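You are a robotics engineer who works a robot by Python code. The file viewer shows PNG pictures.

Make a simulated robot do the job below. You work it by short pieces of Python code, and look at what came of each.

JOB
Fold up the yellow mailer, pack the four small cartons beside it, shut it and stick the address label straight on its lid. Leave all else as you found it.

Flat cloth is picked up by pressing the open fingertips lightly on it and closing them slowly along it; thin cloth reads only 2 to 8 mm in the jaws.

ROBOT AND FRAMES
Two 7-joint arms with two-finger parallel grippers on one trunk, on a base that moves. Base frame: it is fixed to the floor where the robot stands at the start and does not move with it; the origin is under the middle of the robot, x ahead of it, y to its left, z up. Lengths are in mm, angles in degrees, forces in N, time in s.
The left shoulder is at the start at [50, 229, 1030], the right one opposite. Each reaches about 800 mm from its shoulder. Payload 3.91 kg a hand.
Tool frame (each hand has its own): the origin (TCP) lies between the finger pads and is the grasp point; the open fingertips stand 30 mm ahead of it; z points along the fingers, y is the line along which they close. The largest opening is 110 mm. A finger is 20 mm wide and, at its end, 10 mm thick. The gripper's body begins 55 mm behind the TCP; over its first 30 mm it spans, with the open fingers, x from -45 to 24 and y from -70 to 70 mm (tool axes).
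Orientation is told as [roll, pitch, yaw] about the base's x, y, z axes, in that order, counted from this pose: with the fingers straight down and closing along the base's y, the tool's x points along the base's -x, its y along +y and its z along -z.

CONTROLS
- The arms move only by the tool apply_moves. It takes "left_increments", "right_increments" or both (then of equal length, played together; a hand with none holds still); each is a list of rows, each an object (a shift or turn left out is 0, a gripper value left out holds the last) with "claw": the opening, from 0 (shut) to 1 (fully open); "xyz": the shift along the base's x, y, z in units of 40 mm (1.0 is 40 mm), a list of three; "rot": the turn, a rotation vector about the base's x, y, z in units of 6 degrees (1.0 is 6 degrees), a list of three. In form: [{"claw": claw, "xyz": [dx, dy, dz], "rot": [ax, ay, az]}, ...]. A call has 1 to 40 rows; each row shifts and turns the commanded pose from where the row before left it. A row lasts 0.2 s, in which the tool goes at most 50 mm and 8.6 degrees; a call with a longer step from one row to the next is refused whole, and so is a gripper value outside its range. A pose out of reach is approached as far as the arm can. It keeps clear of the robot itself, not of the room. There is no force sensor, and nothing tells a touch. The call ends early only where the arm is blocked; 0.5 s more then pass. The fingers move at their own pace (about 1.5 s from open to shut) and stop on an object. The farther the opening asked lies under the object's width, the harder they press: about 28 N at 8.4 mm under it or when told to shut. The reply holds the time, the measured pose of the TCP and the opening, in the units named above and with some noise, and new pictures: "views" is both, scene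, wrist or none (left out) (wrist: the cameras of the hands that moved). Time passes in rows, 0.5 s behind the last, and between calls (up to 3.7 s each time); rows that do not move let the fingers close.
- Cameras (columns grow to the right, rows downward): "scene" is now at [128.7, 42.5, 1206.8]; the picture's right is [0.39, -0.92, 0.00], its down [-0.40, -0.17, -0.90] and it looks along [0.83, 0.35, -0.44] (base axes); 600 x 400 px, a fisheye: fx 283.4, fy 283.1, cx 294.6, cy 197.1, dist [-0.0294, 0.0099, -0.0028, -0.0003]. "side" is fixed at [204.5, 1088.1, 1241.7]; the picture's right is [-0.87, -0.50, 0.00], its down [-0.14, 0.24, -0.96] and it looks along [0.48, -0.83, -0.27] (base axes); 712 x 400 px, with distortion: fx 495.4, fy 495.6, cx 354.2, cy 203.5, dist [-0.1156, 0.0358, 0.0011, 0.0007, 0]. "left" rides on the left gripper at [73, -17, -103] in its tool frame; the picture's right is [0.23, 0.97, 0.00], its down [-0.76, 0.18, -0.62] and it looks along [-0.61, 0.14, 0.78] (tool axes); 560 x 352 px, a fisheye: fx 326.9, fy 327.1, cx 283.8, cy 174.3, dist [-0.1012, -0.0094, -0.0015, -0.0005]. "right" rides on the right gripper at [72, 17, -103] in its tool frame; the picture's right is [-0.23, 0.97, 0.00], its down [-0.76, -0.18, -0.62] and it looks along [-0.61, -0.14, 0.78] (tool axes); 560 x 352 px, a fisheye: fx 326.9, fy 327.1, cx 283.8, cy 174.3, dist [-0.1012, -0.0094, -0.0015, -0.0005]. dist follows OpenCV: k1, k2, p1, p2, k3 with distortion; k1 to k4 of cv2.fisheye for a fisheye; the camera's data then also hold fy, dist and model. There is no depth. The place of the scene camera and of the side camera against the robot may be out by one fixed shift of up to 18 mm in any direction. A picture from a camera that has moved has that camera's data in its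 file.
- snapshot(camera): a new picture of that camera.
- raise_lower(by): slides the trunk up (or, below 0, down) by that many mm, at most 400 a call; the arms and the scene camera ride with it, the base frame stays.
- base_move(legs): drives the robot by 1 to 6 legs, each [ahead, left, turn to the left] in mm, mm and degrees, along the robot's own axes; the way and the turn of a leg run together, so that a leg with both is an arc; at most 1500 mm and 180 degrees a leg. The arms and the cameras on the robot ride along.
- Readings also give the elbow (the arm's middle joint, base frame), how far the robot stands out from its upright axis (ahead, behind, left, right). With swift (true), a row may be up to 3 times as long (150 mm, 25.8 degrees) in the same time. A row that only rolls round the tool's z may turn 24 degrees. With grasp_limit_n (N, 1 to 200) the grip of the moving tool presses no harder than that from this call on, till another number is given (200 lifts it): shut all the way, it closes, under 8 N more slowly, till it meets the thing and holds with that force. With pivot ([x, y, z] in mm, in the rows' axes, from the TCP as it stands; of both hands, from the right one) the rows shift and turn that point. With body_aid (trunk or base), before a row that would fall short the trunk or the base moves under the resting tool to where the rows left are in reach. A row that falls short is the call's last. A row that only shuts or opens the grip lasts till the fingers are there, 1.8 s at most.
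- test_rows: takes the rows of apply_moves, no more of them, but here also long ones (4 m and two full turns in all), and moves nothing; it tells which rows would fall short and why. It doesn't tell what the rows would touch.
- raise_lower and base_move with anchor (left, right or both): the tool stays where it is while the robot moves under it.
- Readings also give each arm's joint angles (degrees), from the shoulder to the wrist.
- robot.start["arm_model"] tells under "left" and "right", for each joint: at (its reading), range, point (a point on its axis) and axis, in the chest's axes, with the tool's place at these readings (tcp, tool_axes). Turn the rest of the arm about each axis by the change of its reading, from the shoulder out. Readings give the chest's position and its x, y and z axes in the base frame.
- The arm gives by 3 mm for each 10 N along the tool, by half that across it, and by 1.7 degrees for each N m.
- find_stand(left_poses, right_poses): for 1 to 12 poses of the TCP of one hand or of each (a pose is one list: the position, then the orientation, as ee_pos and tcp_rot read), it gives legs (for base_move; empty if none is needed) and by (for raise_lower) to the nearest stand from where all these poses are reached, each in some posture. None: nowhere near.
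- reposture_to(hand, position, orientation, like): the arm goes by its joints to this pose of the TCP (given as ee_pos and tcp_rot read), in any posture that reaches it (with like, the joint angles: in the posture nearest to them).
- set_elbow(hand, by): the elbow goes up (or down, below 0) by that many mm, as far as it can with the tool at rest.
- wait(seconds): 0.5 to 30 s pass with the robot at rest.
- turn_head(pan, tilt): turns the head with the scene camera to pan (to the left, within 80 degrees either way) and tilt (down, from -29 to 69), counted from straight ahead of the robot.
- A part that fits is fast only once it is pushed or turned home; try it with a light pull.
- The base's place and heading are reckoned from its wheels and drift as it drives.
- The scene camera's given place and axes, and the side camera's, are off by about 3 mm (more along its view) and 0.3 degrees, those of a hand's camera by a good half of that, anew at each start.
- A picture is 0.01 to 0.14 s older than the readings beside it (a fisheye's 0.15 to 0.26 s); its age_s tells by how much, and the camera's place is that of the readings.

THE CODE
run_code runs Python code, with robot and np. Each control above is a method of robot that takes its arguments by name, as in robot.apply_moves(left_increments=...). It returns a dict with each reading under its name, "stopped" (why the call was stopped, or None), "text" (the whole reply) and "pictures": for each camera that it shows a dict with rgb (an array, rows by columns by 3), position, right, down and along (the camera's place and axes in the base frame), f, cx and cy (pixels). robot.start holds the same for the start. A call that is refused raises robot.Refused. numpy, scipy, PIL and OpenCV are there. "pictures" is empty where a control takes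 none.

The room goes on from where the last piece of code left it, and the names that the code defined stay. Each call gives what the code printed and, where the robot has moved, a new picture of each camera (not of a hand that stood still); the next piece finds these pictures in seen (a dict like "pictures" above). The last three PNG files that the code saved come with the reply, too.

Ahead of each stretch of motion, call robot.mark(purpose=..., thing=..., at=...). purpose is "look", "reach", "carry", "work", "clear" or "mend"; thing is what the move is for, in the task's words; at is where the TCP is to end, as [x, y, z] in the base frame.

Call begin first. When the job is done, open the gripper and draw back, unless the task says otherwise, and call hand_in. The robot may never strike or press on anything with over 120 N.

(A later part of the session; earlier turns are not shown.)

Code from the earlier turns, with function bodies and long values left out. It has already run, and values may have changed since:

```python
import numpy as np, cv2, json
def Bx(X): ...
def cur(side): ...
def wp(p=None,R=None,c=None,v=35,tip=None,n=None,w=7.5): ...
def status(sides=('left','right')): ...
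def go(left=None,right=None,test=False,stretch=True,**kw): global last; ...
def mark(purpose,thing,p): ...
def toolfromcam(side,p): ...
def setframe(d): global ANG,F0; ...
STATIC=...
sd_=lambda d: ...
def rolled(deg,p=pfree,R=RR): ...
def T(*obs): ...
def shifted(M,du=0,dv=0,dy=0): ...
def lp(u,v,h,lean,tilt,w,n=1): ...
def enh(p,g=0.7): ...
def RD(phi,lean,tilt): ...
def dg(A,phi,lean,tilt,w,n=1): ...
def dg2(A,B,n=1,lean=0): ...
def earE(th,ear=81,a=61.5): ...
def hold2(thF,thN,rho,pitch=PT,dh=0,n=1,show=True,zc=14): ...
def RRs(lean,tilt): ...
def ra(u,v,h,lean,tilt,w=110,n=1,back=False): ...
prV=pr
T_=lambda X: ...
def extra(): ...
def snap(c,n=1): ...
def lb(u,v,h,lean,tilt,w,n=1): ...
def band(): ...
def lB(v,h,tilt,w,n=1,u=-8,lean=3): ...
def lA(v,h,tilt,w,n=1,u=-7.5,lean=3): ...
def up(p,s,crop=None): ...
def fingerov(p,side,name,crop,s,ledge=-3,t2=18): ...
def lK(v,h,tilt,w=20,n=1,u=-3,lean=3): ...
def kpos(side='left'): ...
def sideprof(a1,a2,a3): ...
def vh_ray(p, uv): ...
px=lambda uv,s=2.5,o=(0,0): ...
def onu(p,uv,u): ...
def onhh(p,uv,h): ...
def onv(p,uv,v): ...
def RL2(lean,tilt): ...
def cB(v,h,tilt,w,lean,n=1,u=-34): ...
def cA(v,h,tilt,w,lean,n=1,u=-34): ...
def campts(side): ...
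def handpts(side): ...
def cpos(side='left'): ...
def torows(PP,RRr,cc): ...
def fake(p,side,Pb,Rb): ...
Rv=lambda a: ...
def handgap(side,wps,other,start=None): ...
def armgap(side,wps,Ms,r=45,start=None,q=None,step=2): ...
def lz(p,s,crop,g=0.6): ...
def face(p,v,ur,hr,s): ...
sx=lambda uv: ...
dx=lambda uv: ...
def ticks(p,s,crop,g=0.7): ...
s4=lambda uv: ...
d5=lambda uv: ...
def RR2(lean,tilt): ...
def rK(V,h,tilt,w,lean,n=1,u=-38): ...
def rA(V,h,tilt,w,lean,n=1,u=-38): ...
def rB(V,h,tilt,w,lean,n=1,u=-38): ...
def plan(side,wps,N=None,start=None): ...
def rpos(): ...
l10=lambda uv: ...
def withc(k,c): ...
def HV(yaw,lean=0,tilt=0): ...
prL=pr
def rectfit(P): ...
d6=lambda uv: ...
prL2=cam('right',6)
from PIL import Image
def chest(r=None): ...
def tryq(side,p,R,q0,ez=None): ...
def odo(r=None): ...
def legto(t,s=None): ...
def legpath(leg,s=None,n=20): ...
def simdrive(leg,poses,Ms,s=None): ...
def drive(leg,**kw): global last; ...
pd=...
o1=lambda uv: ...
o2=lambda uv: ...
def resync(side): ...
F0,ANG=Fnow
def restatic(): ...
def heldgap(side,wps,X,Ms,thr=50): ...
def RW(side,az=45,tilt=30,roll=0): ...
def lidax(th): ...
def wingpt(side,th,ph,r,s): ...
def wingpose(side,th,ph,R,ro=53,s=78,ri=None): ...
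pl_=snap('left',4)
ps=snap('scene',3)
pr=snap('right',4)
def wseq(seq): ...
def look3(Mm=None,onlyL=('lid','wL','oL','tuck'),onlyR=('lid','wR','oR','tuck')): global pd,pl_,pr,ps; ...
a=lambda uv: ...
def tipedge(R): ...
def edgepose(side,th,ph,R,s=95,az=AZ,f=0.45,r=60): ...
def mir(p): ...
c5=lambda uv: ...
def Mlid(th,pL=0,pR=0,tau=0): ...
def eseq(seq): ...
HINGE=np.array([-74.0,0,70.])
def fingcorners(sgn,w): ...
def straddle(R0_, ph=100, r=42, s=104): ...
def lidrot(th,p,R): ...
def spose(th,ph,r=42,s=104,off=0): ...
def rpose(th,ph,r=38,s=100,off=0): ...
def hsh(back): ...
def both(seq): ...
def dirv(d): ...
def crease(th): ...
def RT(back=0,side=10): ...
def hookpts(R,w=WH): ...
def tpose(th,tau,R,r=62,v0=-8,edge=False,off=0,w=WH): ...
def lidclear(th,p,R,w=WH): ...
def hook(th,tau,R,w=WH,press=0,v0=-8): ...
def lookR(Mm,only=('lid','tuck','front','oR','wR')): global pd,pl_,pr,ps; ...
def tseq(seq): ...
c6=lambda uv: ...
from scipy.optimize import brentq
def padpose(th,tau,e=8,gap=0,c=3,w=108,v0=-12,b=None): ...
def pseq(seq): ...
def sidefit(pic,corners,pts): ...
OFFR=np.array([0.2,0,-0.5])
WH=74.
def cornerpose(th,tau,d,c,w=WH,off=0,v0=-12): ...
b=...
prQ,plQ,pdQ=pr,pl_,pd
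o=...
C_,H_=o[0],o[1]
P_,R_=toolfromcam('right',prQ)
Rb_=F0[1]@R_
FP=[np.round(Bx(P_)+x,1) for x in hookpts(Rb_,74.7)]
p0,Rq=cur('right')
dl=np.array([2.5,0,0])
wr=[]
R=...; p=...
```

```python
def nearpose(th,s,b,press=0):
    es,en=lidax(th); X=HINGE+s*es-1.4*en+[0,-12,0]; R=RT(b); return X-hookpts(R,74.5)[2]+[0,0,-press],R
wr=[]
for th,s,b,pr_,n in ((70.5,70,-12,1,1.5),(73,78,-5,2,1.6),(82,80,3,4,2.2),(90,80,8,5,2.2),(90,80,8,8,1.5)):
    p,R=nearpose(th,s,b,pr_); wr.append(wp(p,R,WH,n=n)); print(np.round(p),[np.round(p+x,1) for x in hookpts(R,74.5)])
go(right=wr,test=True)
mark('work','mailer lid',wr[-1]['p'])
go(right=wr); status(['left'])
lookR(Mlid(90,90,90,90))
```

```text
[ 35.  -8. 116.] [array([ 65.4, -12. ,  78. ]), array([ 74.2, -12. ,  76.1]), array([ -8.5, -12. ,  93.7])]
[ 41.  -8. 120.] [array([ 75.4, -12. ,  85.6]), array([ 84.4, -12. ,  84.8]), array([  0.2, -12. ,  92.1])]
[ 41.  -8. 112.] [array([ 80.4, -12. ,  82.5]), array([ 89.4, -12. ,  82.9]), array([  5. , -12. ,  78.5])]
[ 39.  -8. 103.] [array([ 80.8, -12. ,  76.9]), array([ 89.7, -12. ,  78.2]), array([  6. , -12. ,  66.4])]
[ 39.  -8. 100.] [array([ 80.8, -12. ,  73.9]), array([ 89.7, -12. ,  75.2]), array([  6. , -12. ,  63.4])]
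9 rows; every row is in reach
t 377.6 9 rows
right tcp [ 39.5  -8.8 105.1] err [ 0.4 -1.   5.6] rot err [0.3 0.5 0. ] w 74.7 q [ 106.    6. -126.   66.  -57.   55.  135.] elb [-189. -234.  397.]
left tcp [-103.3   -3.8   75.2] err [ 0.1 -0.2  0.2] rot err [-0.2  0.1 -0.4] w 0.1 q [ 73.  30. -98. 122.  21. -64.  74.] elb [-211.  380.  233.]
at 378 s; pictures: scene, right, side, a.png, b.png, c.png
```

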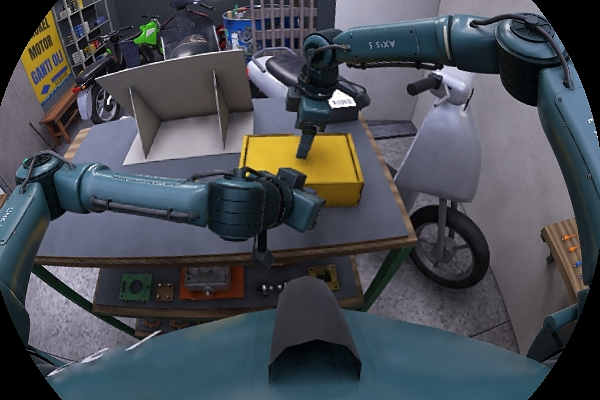

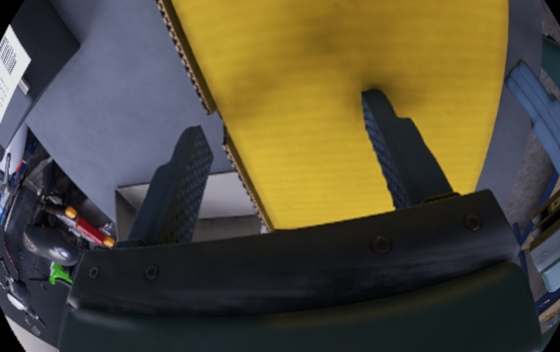

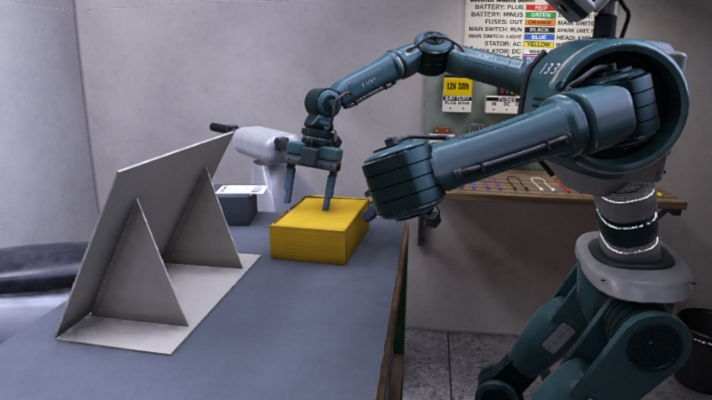

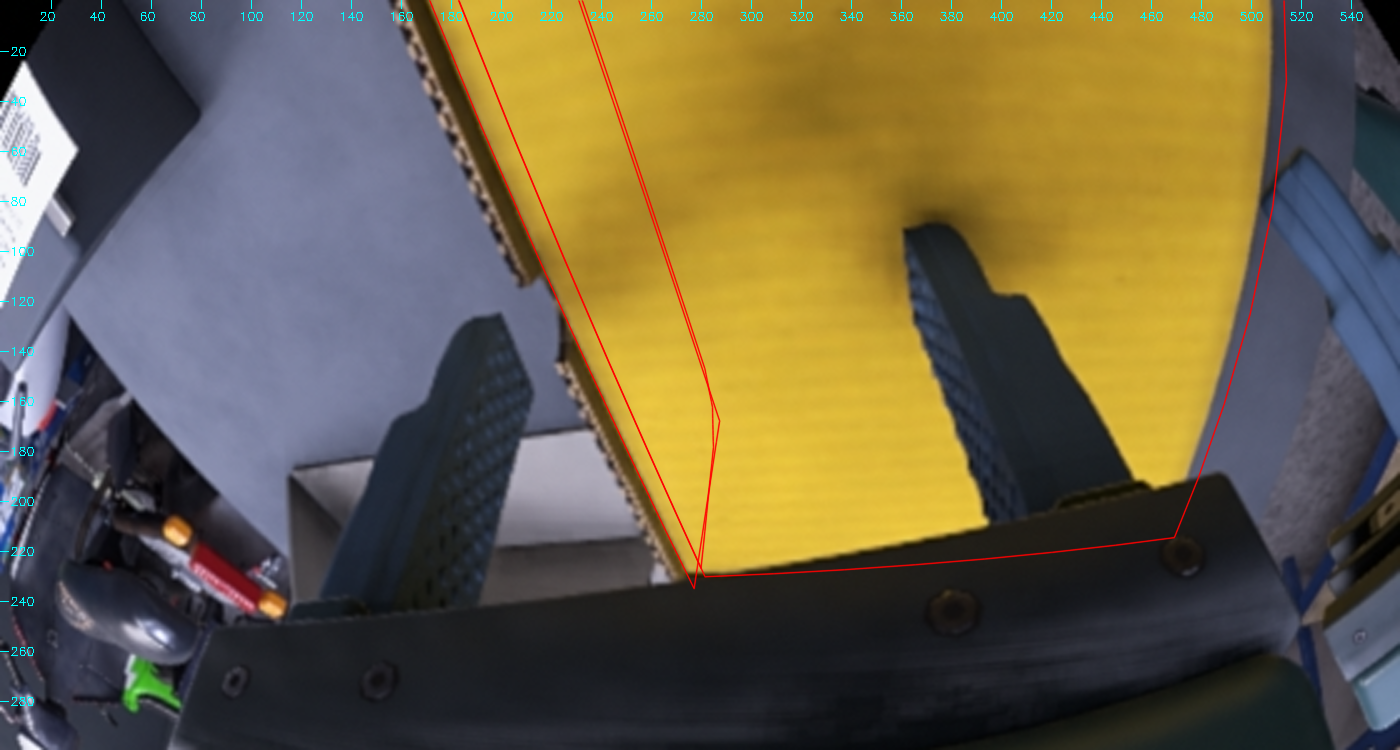

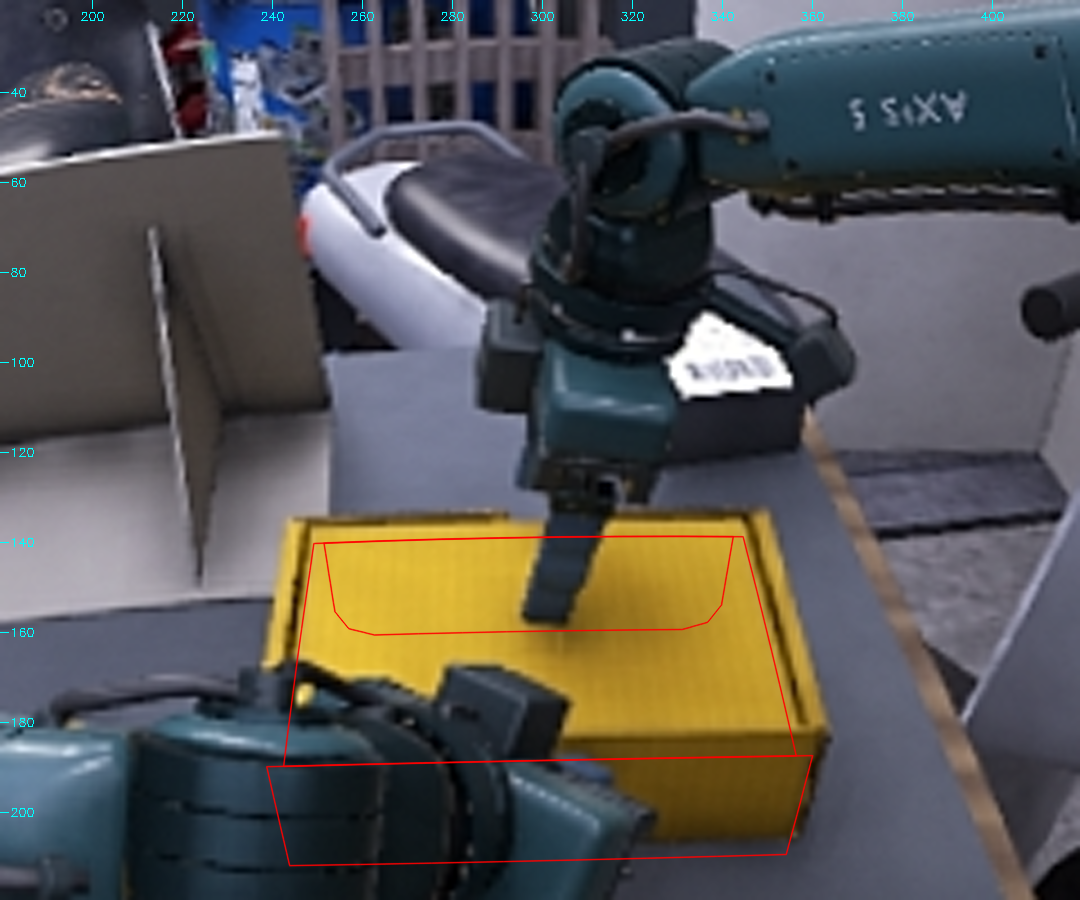

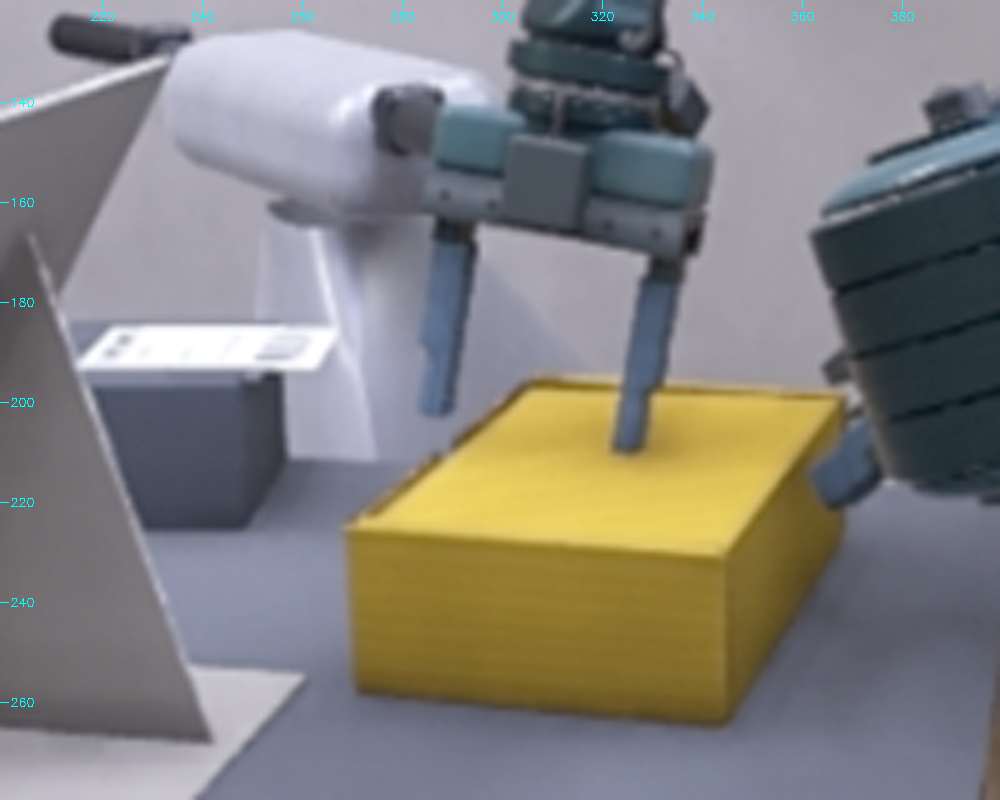

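```python
status()
look3(Mlid(90,90,90,90))
```

```text
left tcp [-103.3   -3.8   75.2] err [ 0.1 -0.2  0.2] rot err [-0.2  0.1 -0.4] w 0.1 q [ 73.  30. -98. 122.  21. -64.  74.] elb [-211.  380.  233.]
right tcp [ 39.5  -8.8 105.1] err [ 0.4 -1.   5.6] rot err [0.3 0.5 0. ] w 74.7 q [ 106.    6. -126.   66.  -57.   55.  135.] elb [-189. -234.  397.]
at 378 s; pictures: a.png, b.png, c.png
```

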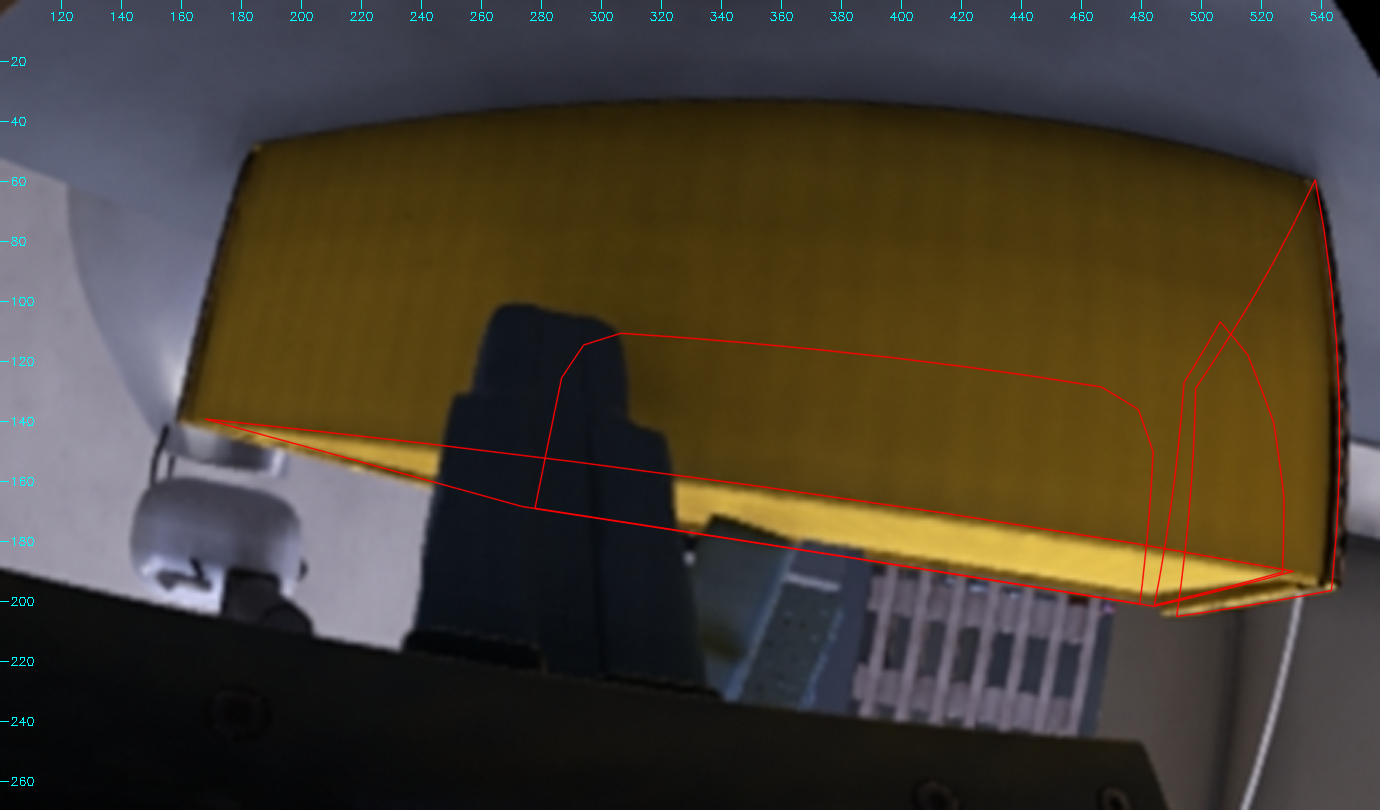

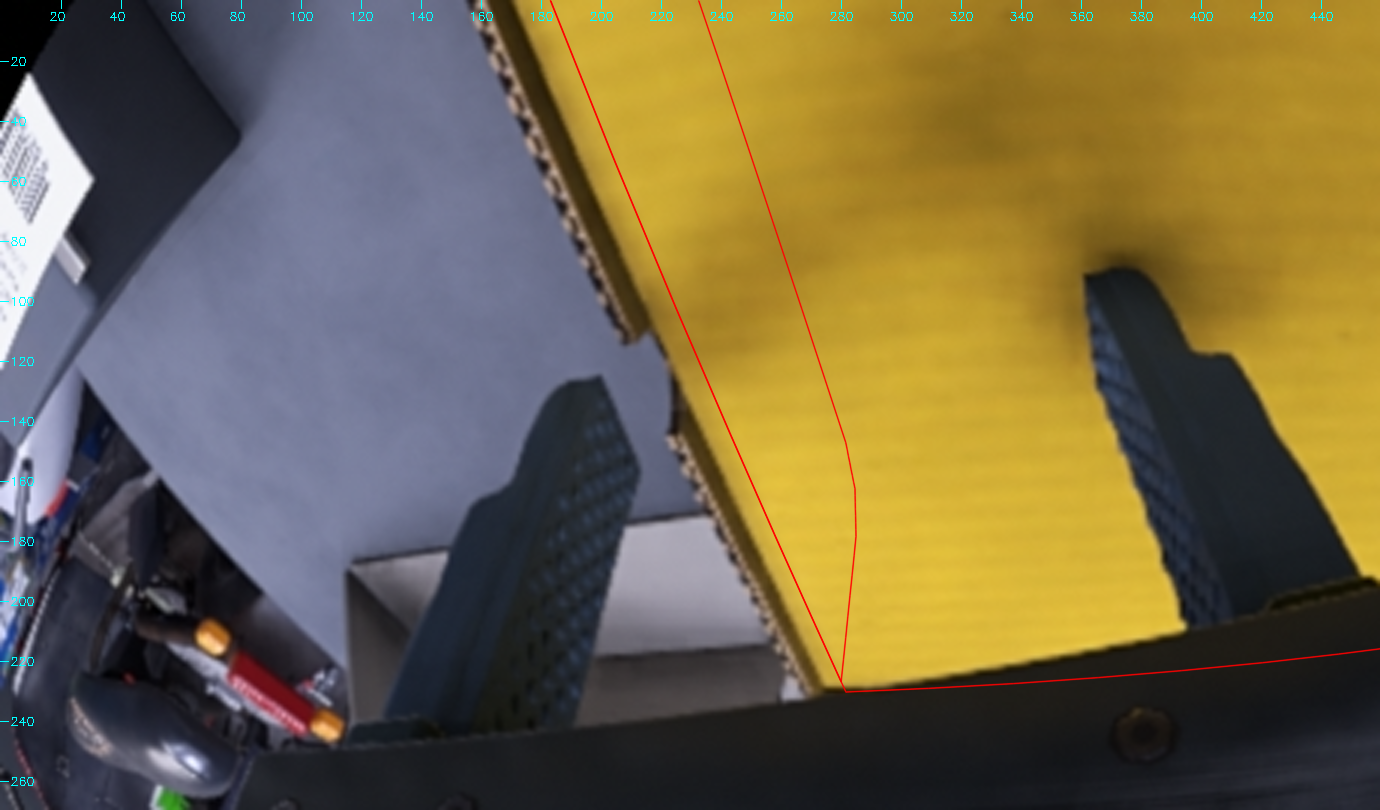

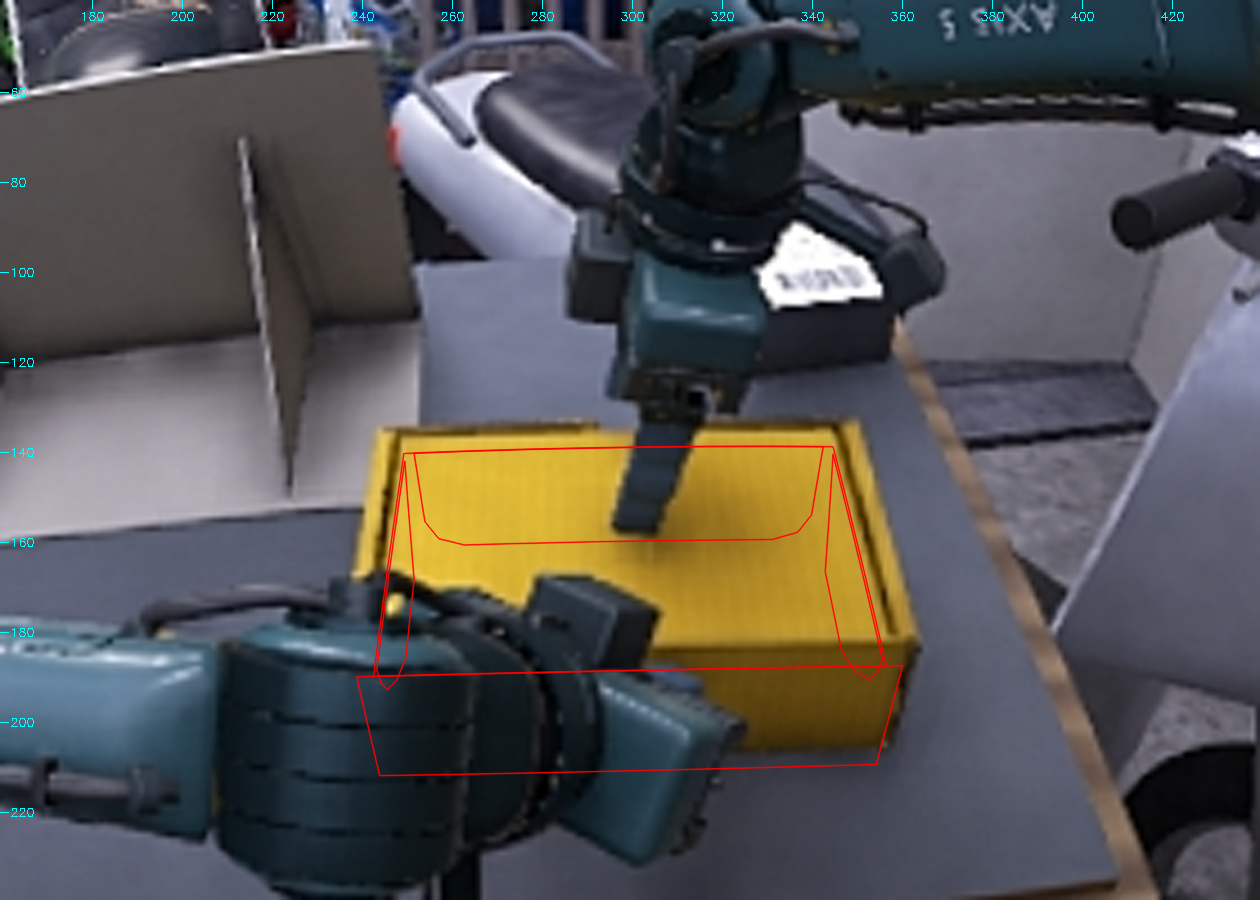

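```python
pd0=pd; ps0=ps; pl0=pl_; pr0=pr
mark('clear','yellow mailer lid',(39,-8,135))
go(right=[wp((39,-8,108),RT(8),v=8),wp((39,-8,133),RT(8),v=15),wp((39,-8,135),RT(8),v=3)])
lookR(Mlid(90,90,90,90))
```

```text
t 379.3 4 rows
right tcp [ 41.1  -7.6 133.6] err [ 2.1  0.4 -1.4] rot err [0.2 0.  0. ] w 74.4 q [ 109.    7. -125.   66.  -56.   58.  135.] elb [-196. -236.  411.]
at 379 s; pictures: scene, right, side, a.png, b.png, c.png
```

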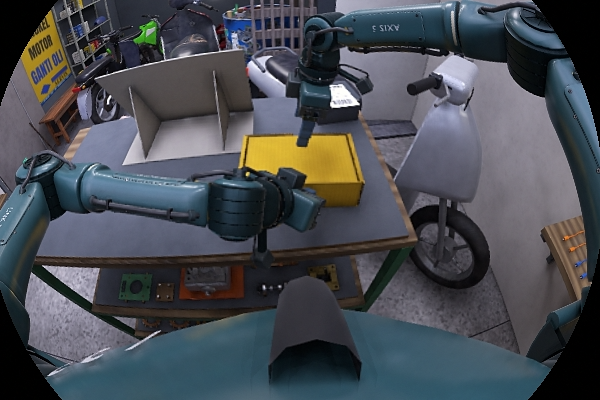

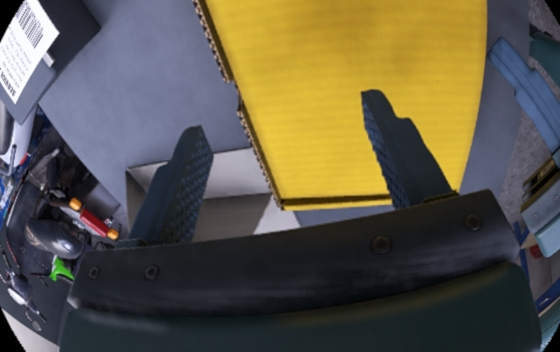

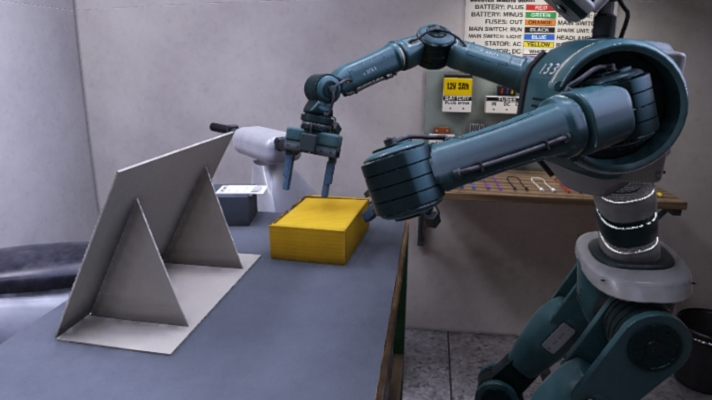

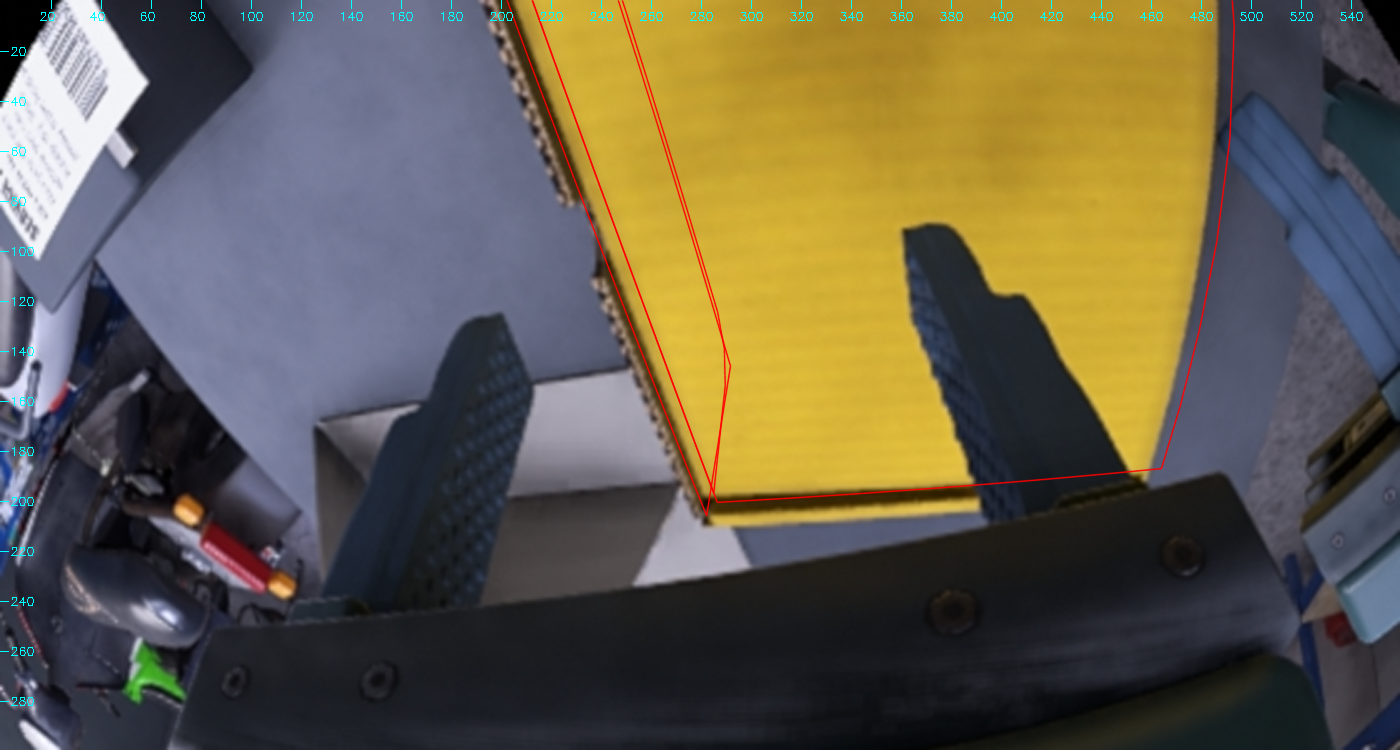

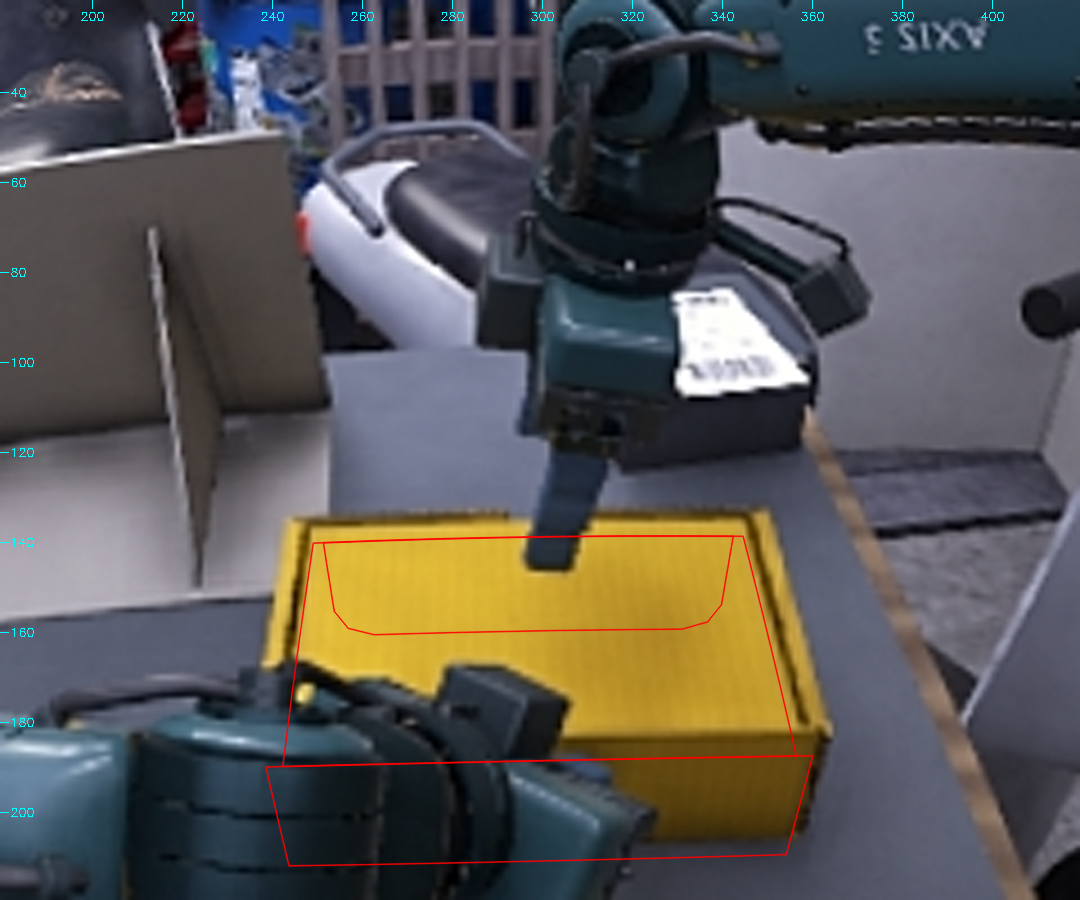

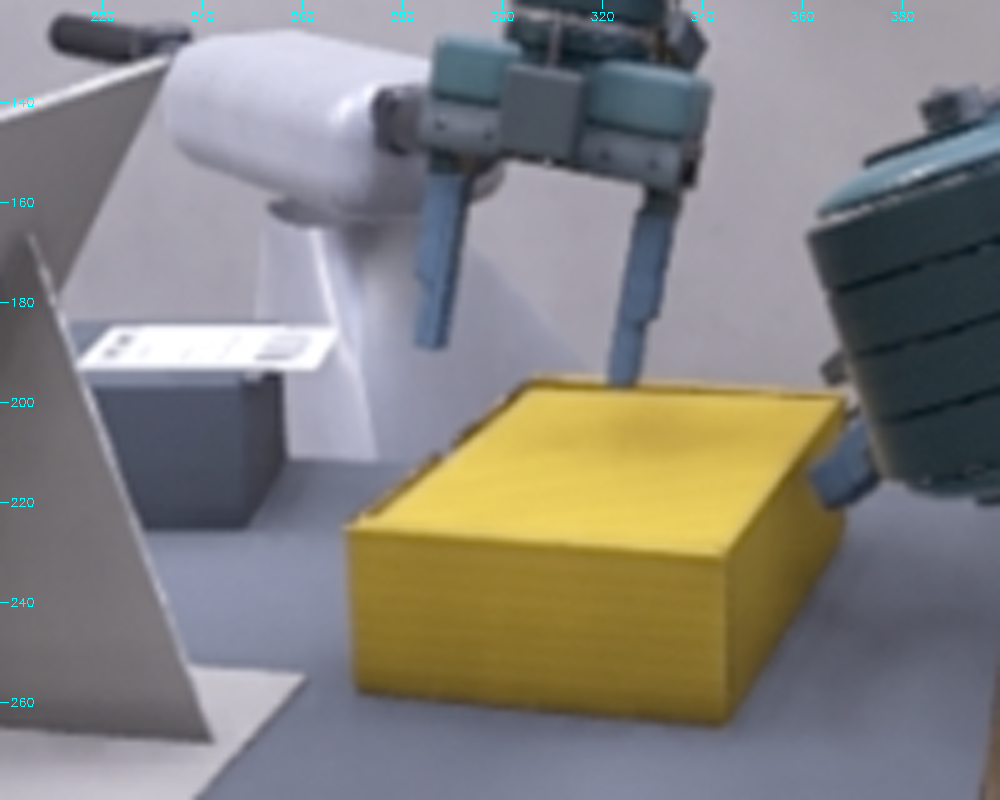

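```python
pr=snap('right',5); ps=snap('scene',5); pd=snap('side',5); pl_=snap('left',3)
prA=pr; psA=ps; pdA=pd; plA=pl_
Image.fromarray(ticks(pr,7,(0,0,160,140),1.0)).save('a.png')
Image.fromarray(ticks(prL2,2.5,(0,0,560,352),0.9)).save('b.png')
Image.fromarray(ticks(prV,2.5,(0,0,560,352),0.9)).save('c.png')
print({k:np.round(Bx(v)).tolist() for k,v in STATIC.items()}); print(F0,ANG)
```

```text
{'signboard': [[146.0, 119.0, 246.0], [119.0, 479.0, 246.0], [264.0, 482.0, 2.0], [292.0, 123.0, 2.0]], 'gusR': [[111.0, 189.0, 4.0], [167.0, 191.0, 193.0], [285.0, 202.0, 4.0]], 'gusL': [[95.0, 402.0, 4.0], [151.0, 405.0, 193.0], [269.0, 416.0, 4.0]], 'label': [[180.0, -74.0, 75.0], [201.0, -152.0, 75.0], [313.0, -123.0, 75.0], [292.0, -47.0, 75.0]], 'dispF': [[208.0, -49.0, 72.0], [239.0, -163.0, 72.0], [239.0, -163.0, 1.0], [208.0, -49.0, 1.0]], 'dispL': [[208.0, -49.0, 72.0], [336.0, -15.0, 72.0], [336.0, -15.0, 1.0], [208.0, -49.0, 1.0]], 'bar': [[153.0, -249.0, 166.0], [350.0, -473.0, 166.0], [350.0, -473.0, 126.0], [153.0, -249.0, 126.0]]}
(array([754.9, 252. ,   0. ]), array([[ 1. ,  0.3,  0. ],
       [-0.3,  1. ,  0. ],
       [ 0. ,  0. ,  1. ]])) 16.680243517244783
at 379 s; pictures: a.png, b.png, c.png
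```

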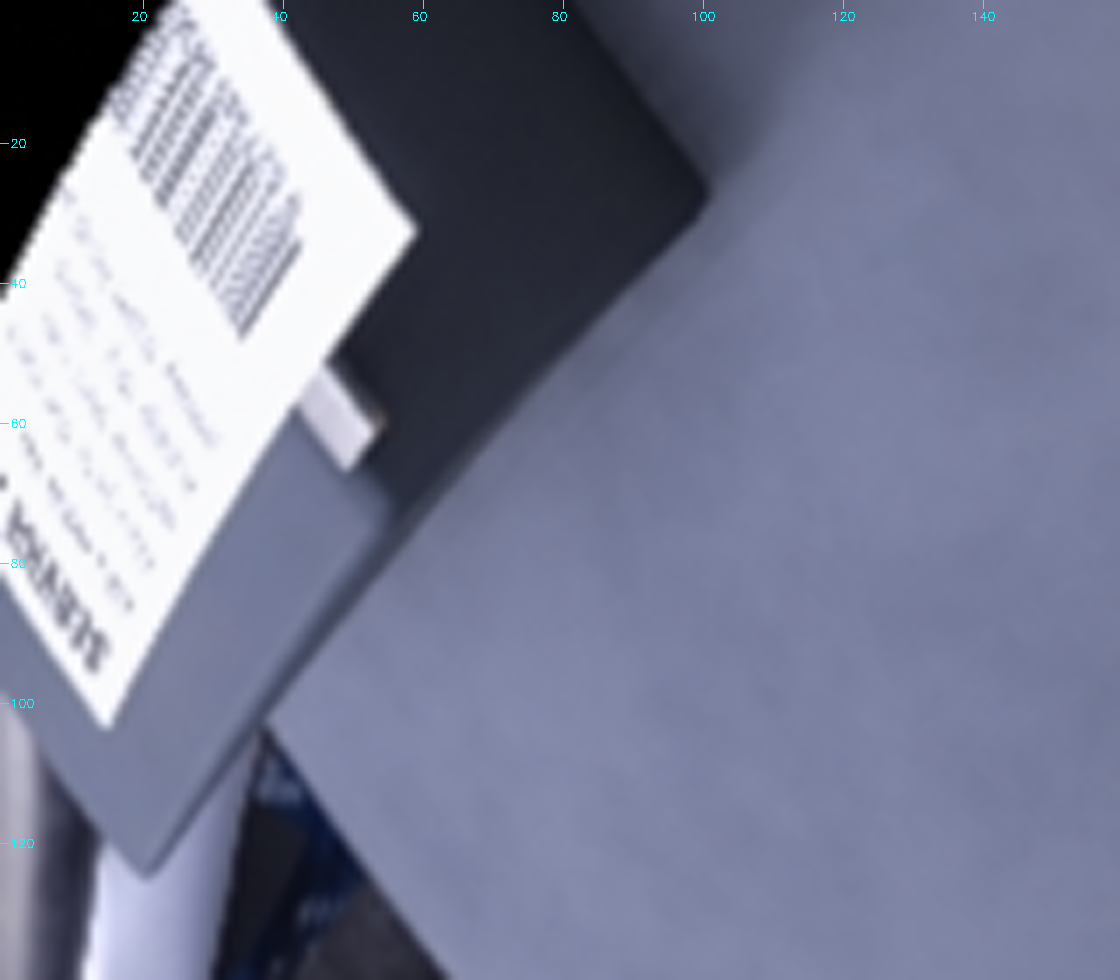

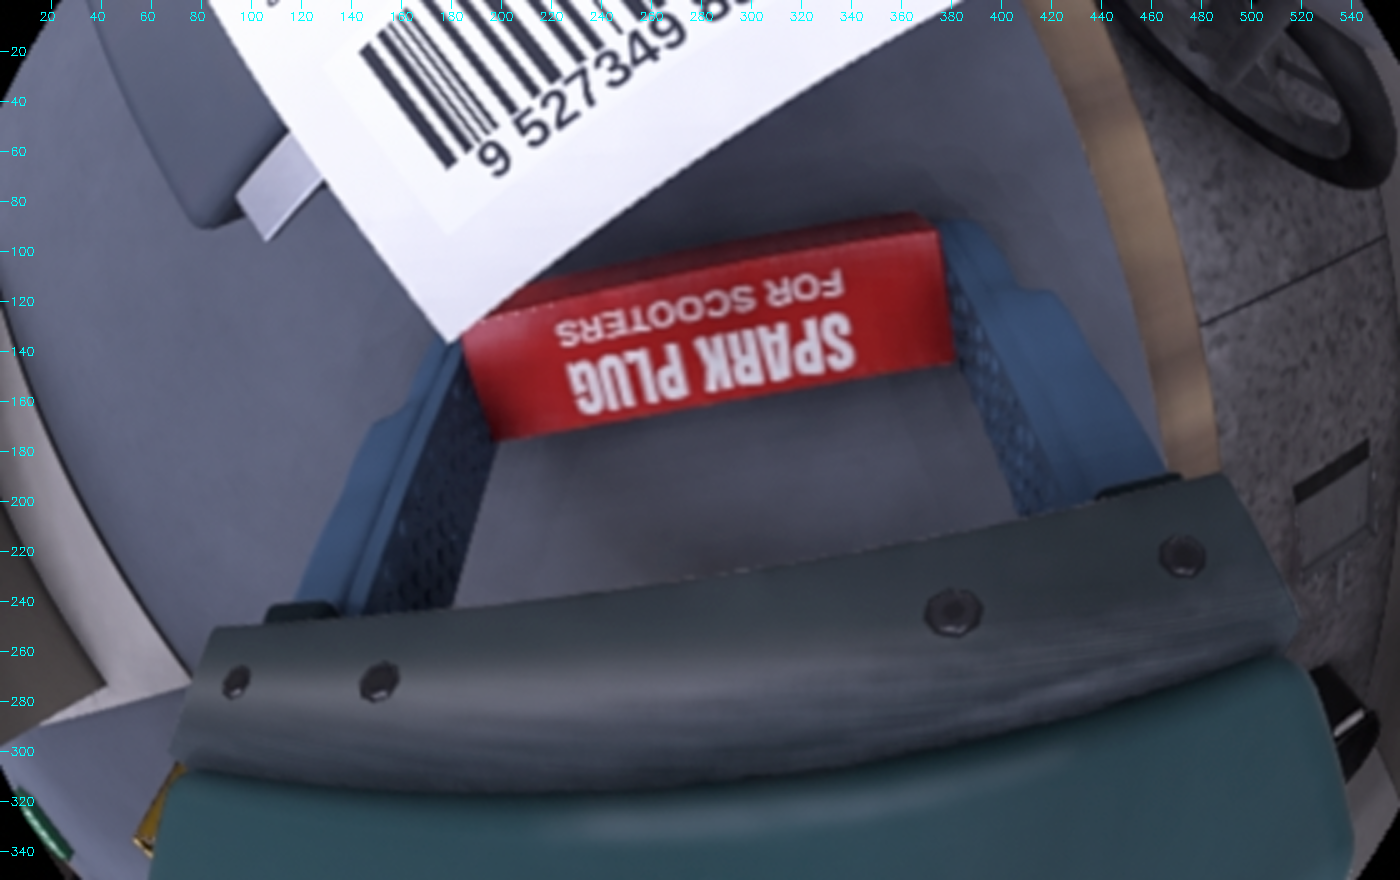

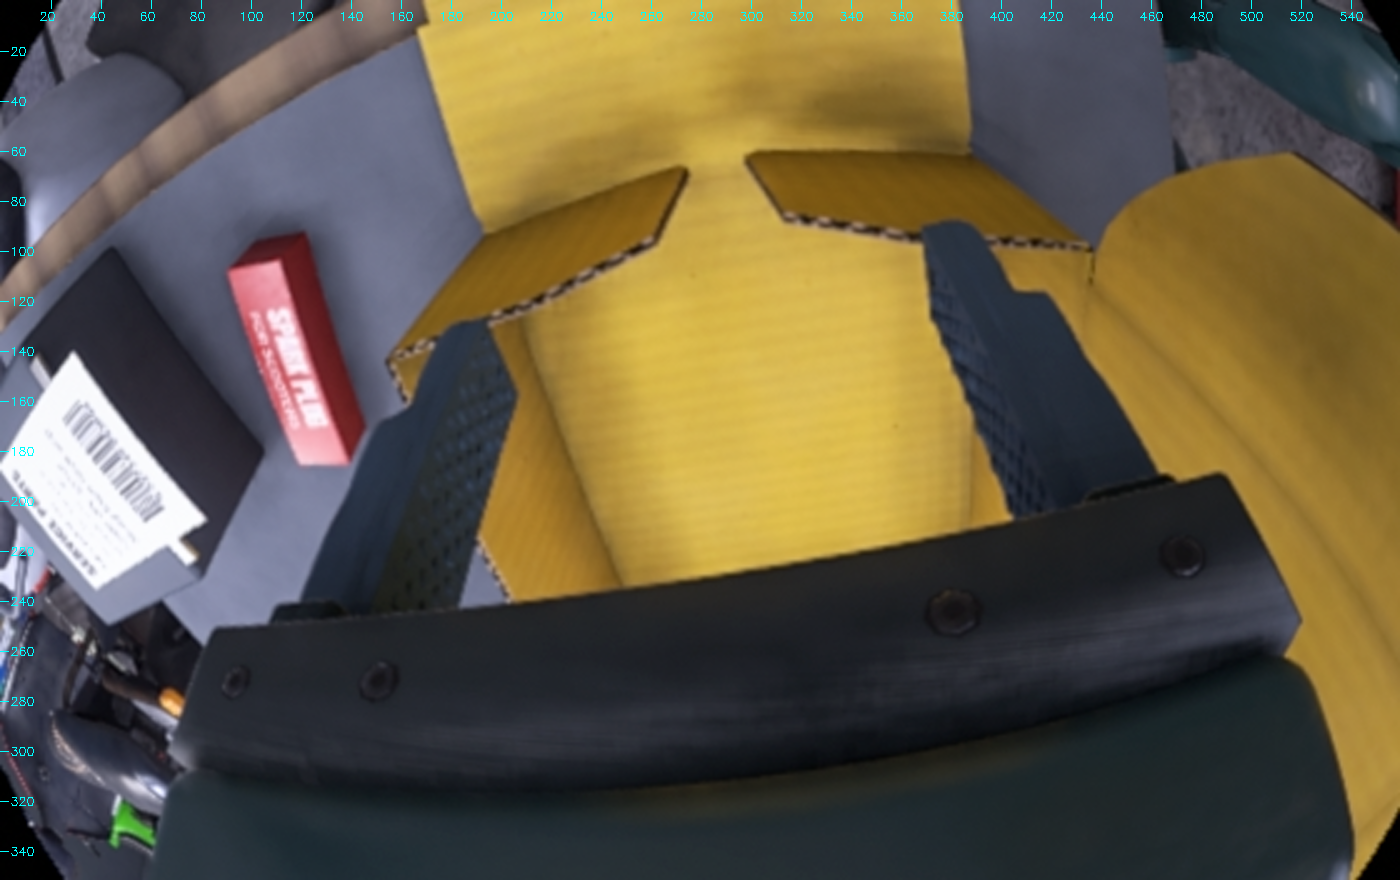

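```python
Image.fromarray(ticks(psA,14,(305,70,385,135),1.0)).save('a.png')
Image.fromarray(ticks(pdA,14,(200,170,290,235),1.0)).save('b.png')
Image.fromarray(ticks(pr0,7,(0,0,160,160),1.0)).save('c.png')
for h in (73,75,77):
    print(h,onhh(prA,px((418,231),7),h),onhh(prA,px((107,729),7),h))
print('disp',onhh(prA,px((708,192),7),1),onhh(prA,px((392,505),7),72),onhh(prA,px((146,880),7),72), onhh(prA,px((385,425),7),74))
print(Bx(prA['position']),Bx(pr0['position']),Bx(prL2['position']),Bx(prL['position']))
```

```text
73 [178.5 -85.7  73. ] [291.7 -57.3  73. ]
75 [176.2 -85.8  75. ] [287.9 -57.9  75. ]
77 [173.9 -86.   77. ] [284.  -58.4  77. ]
disp [205.5 -58.8   1. ] [203.8 -59.1  72. ] [309.  -31.6  72. ] [195.7 -68.5  74. ]
[ 12.1 -97.1 218. ] [ 11.6 -98.1 191.1] [ 185.  -125.9  150.6] [ 178.6 -119.7  213.4]
at 379 s; pictures: a.png, b.png, c.png
```

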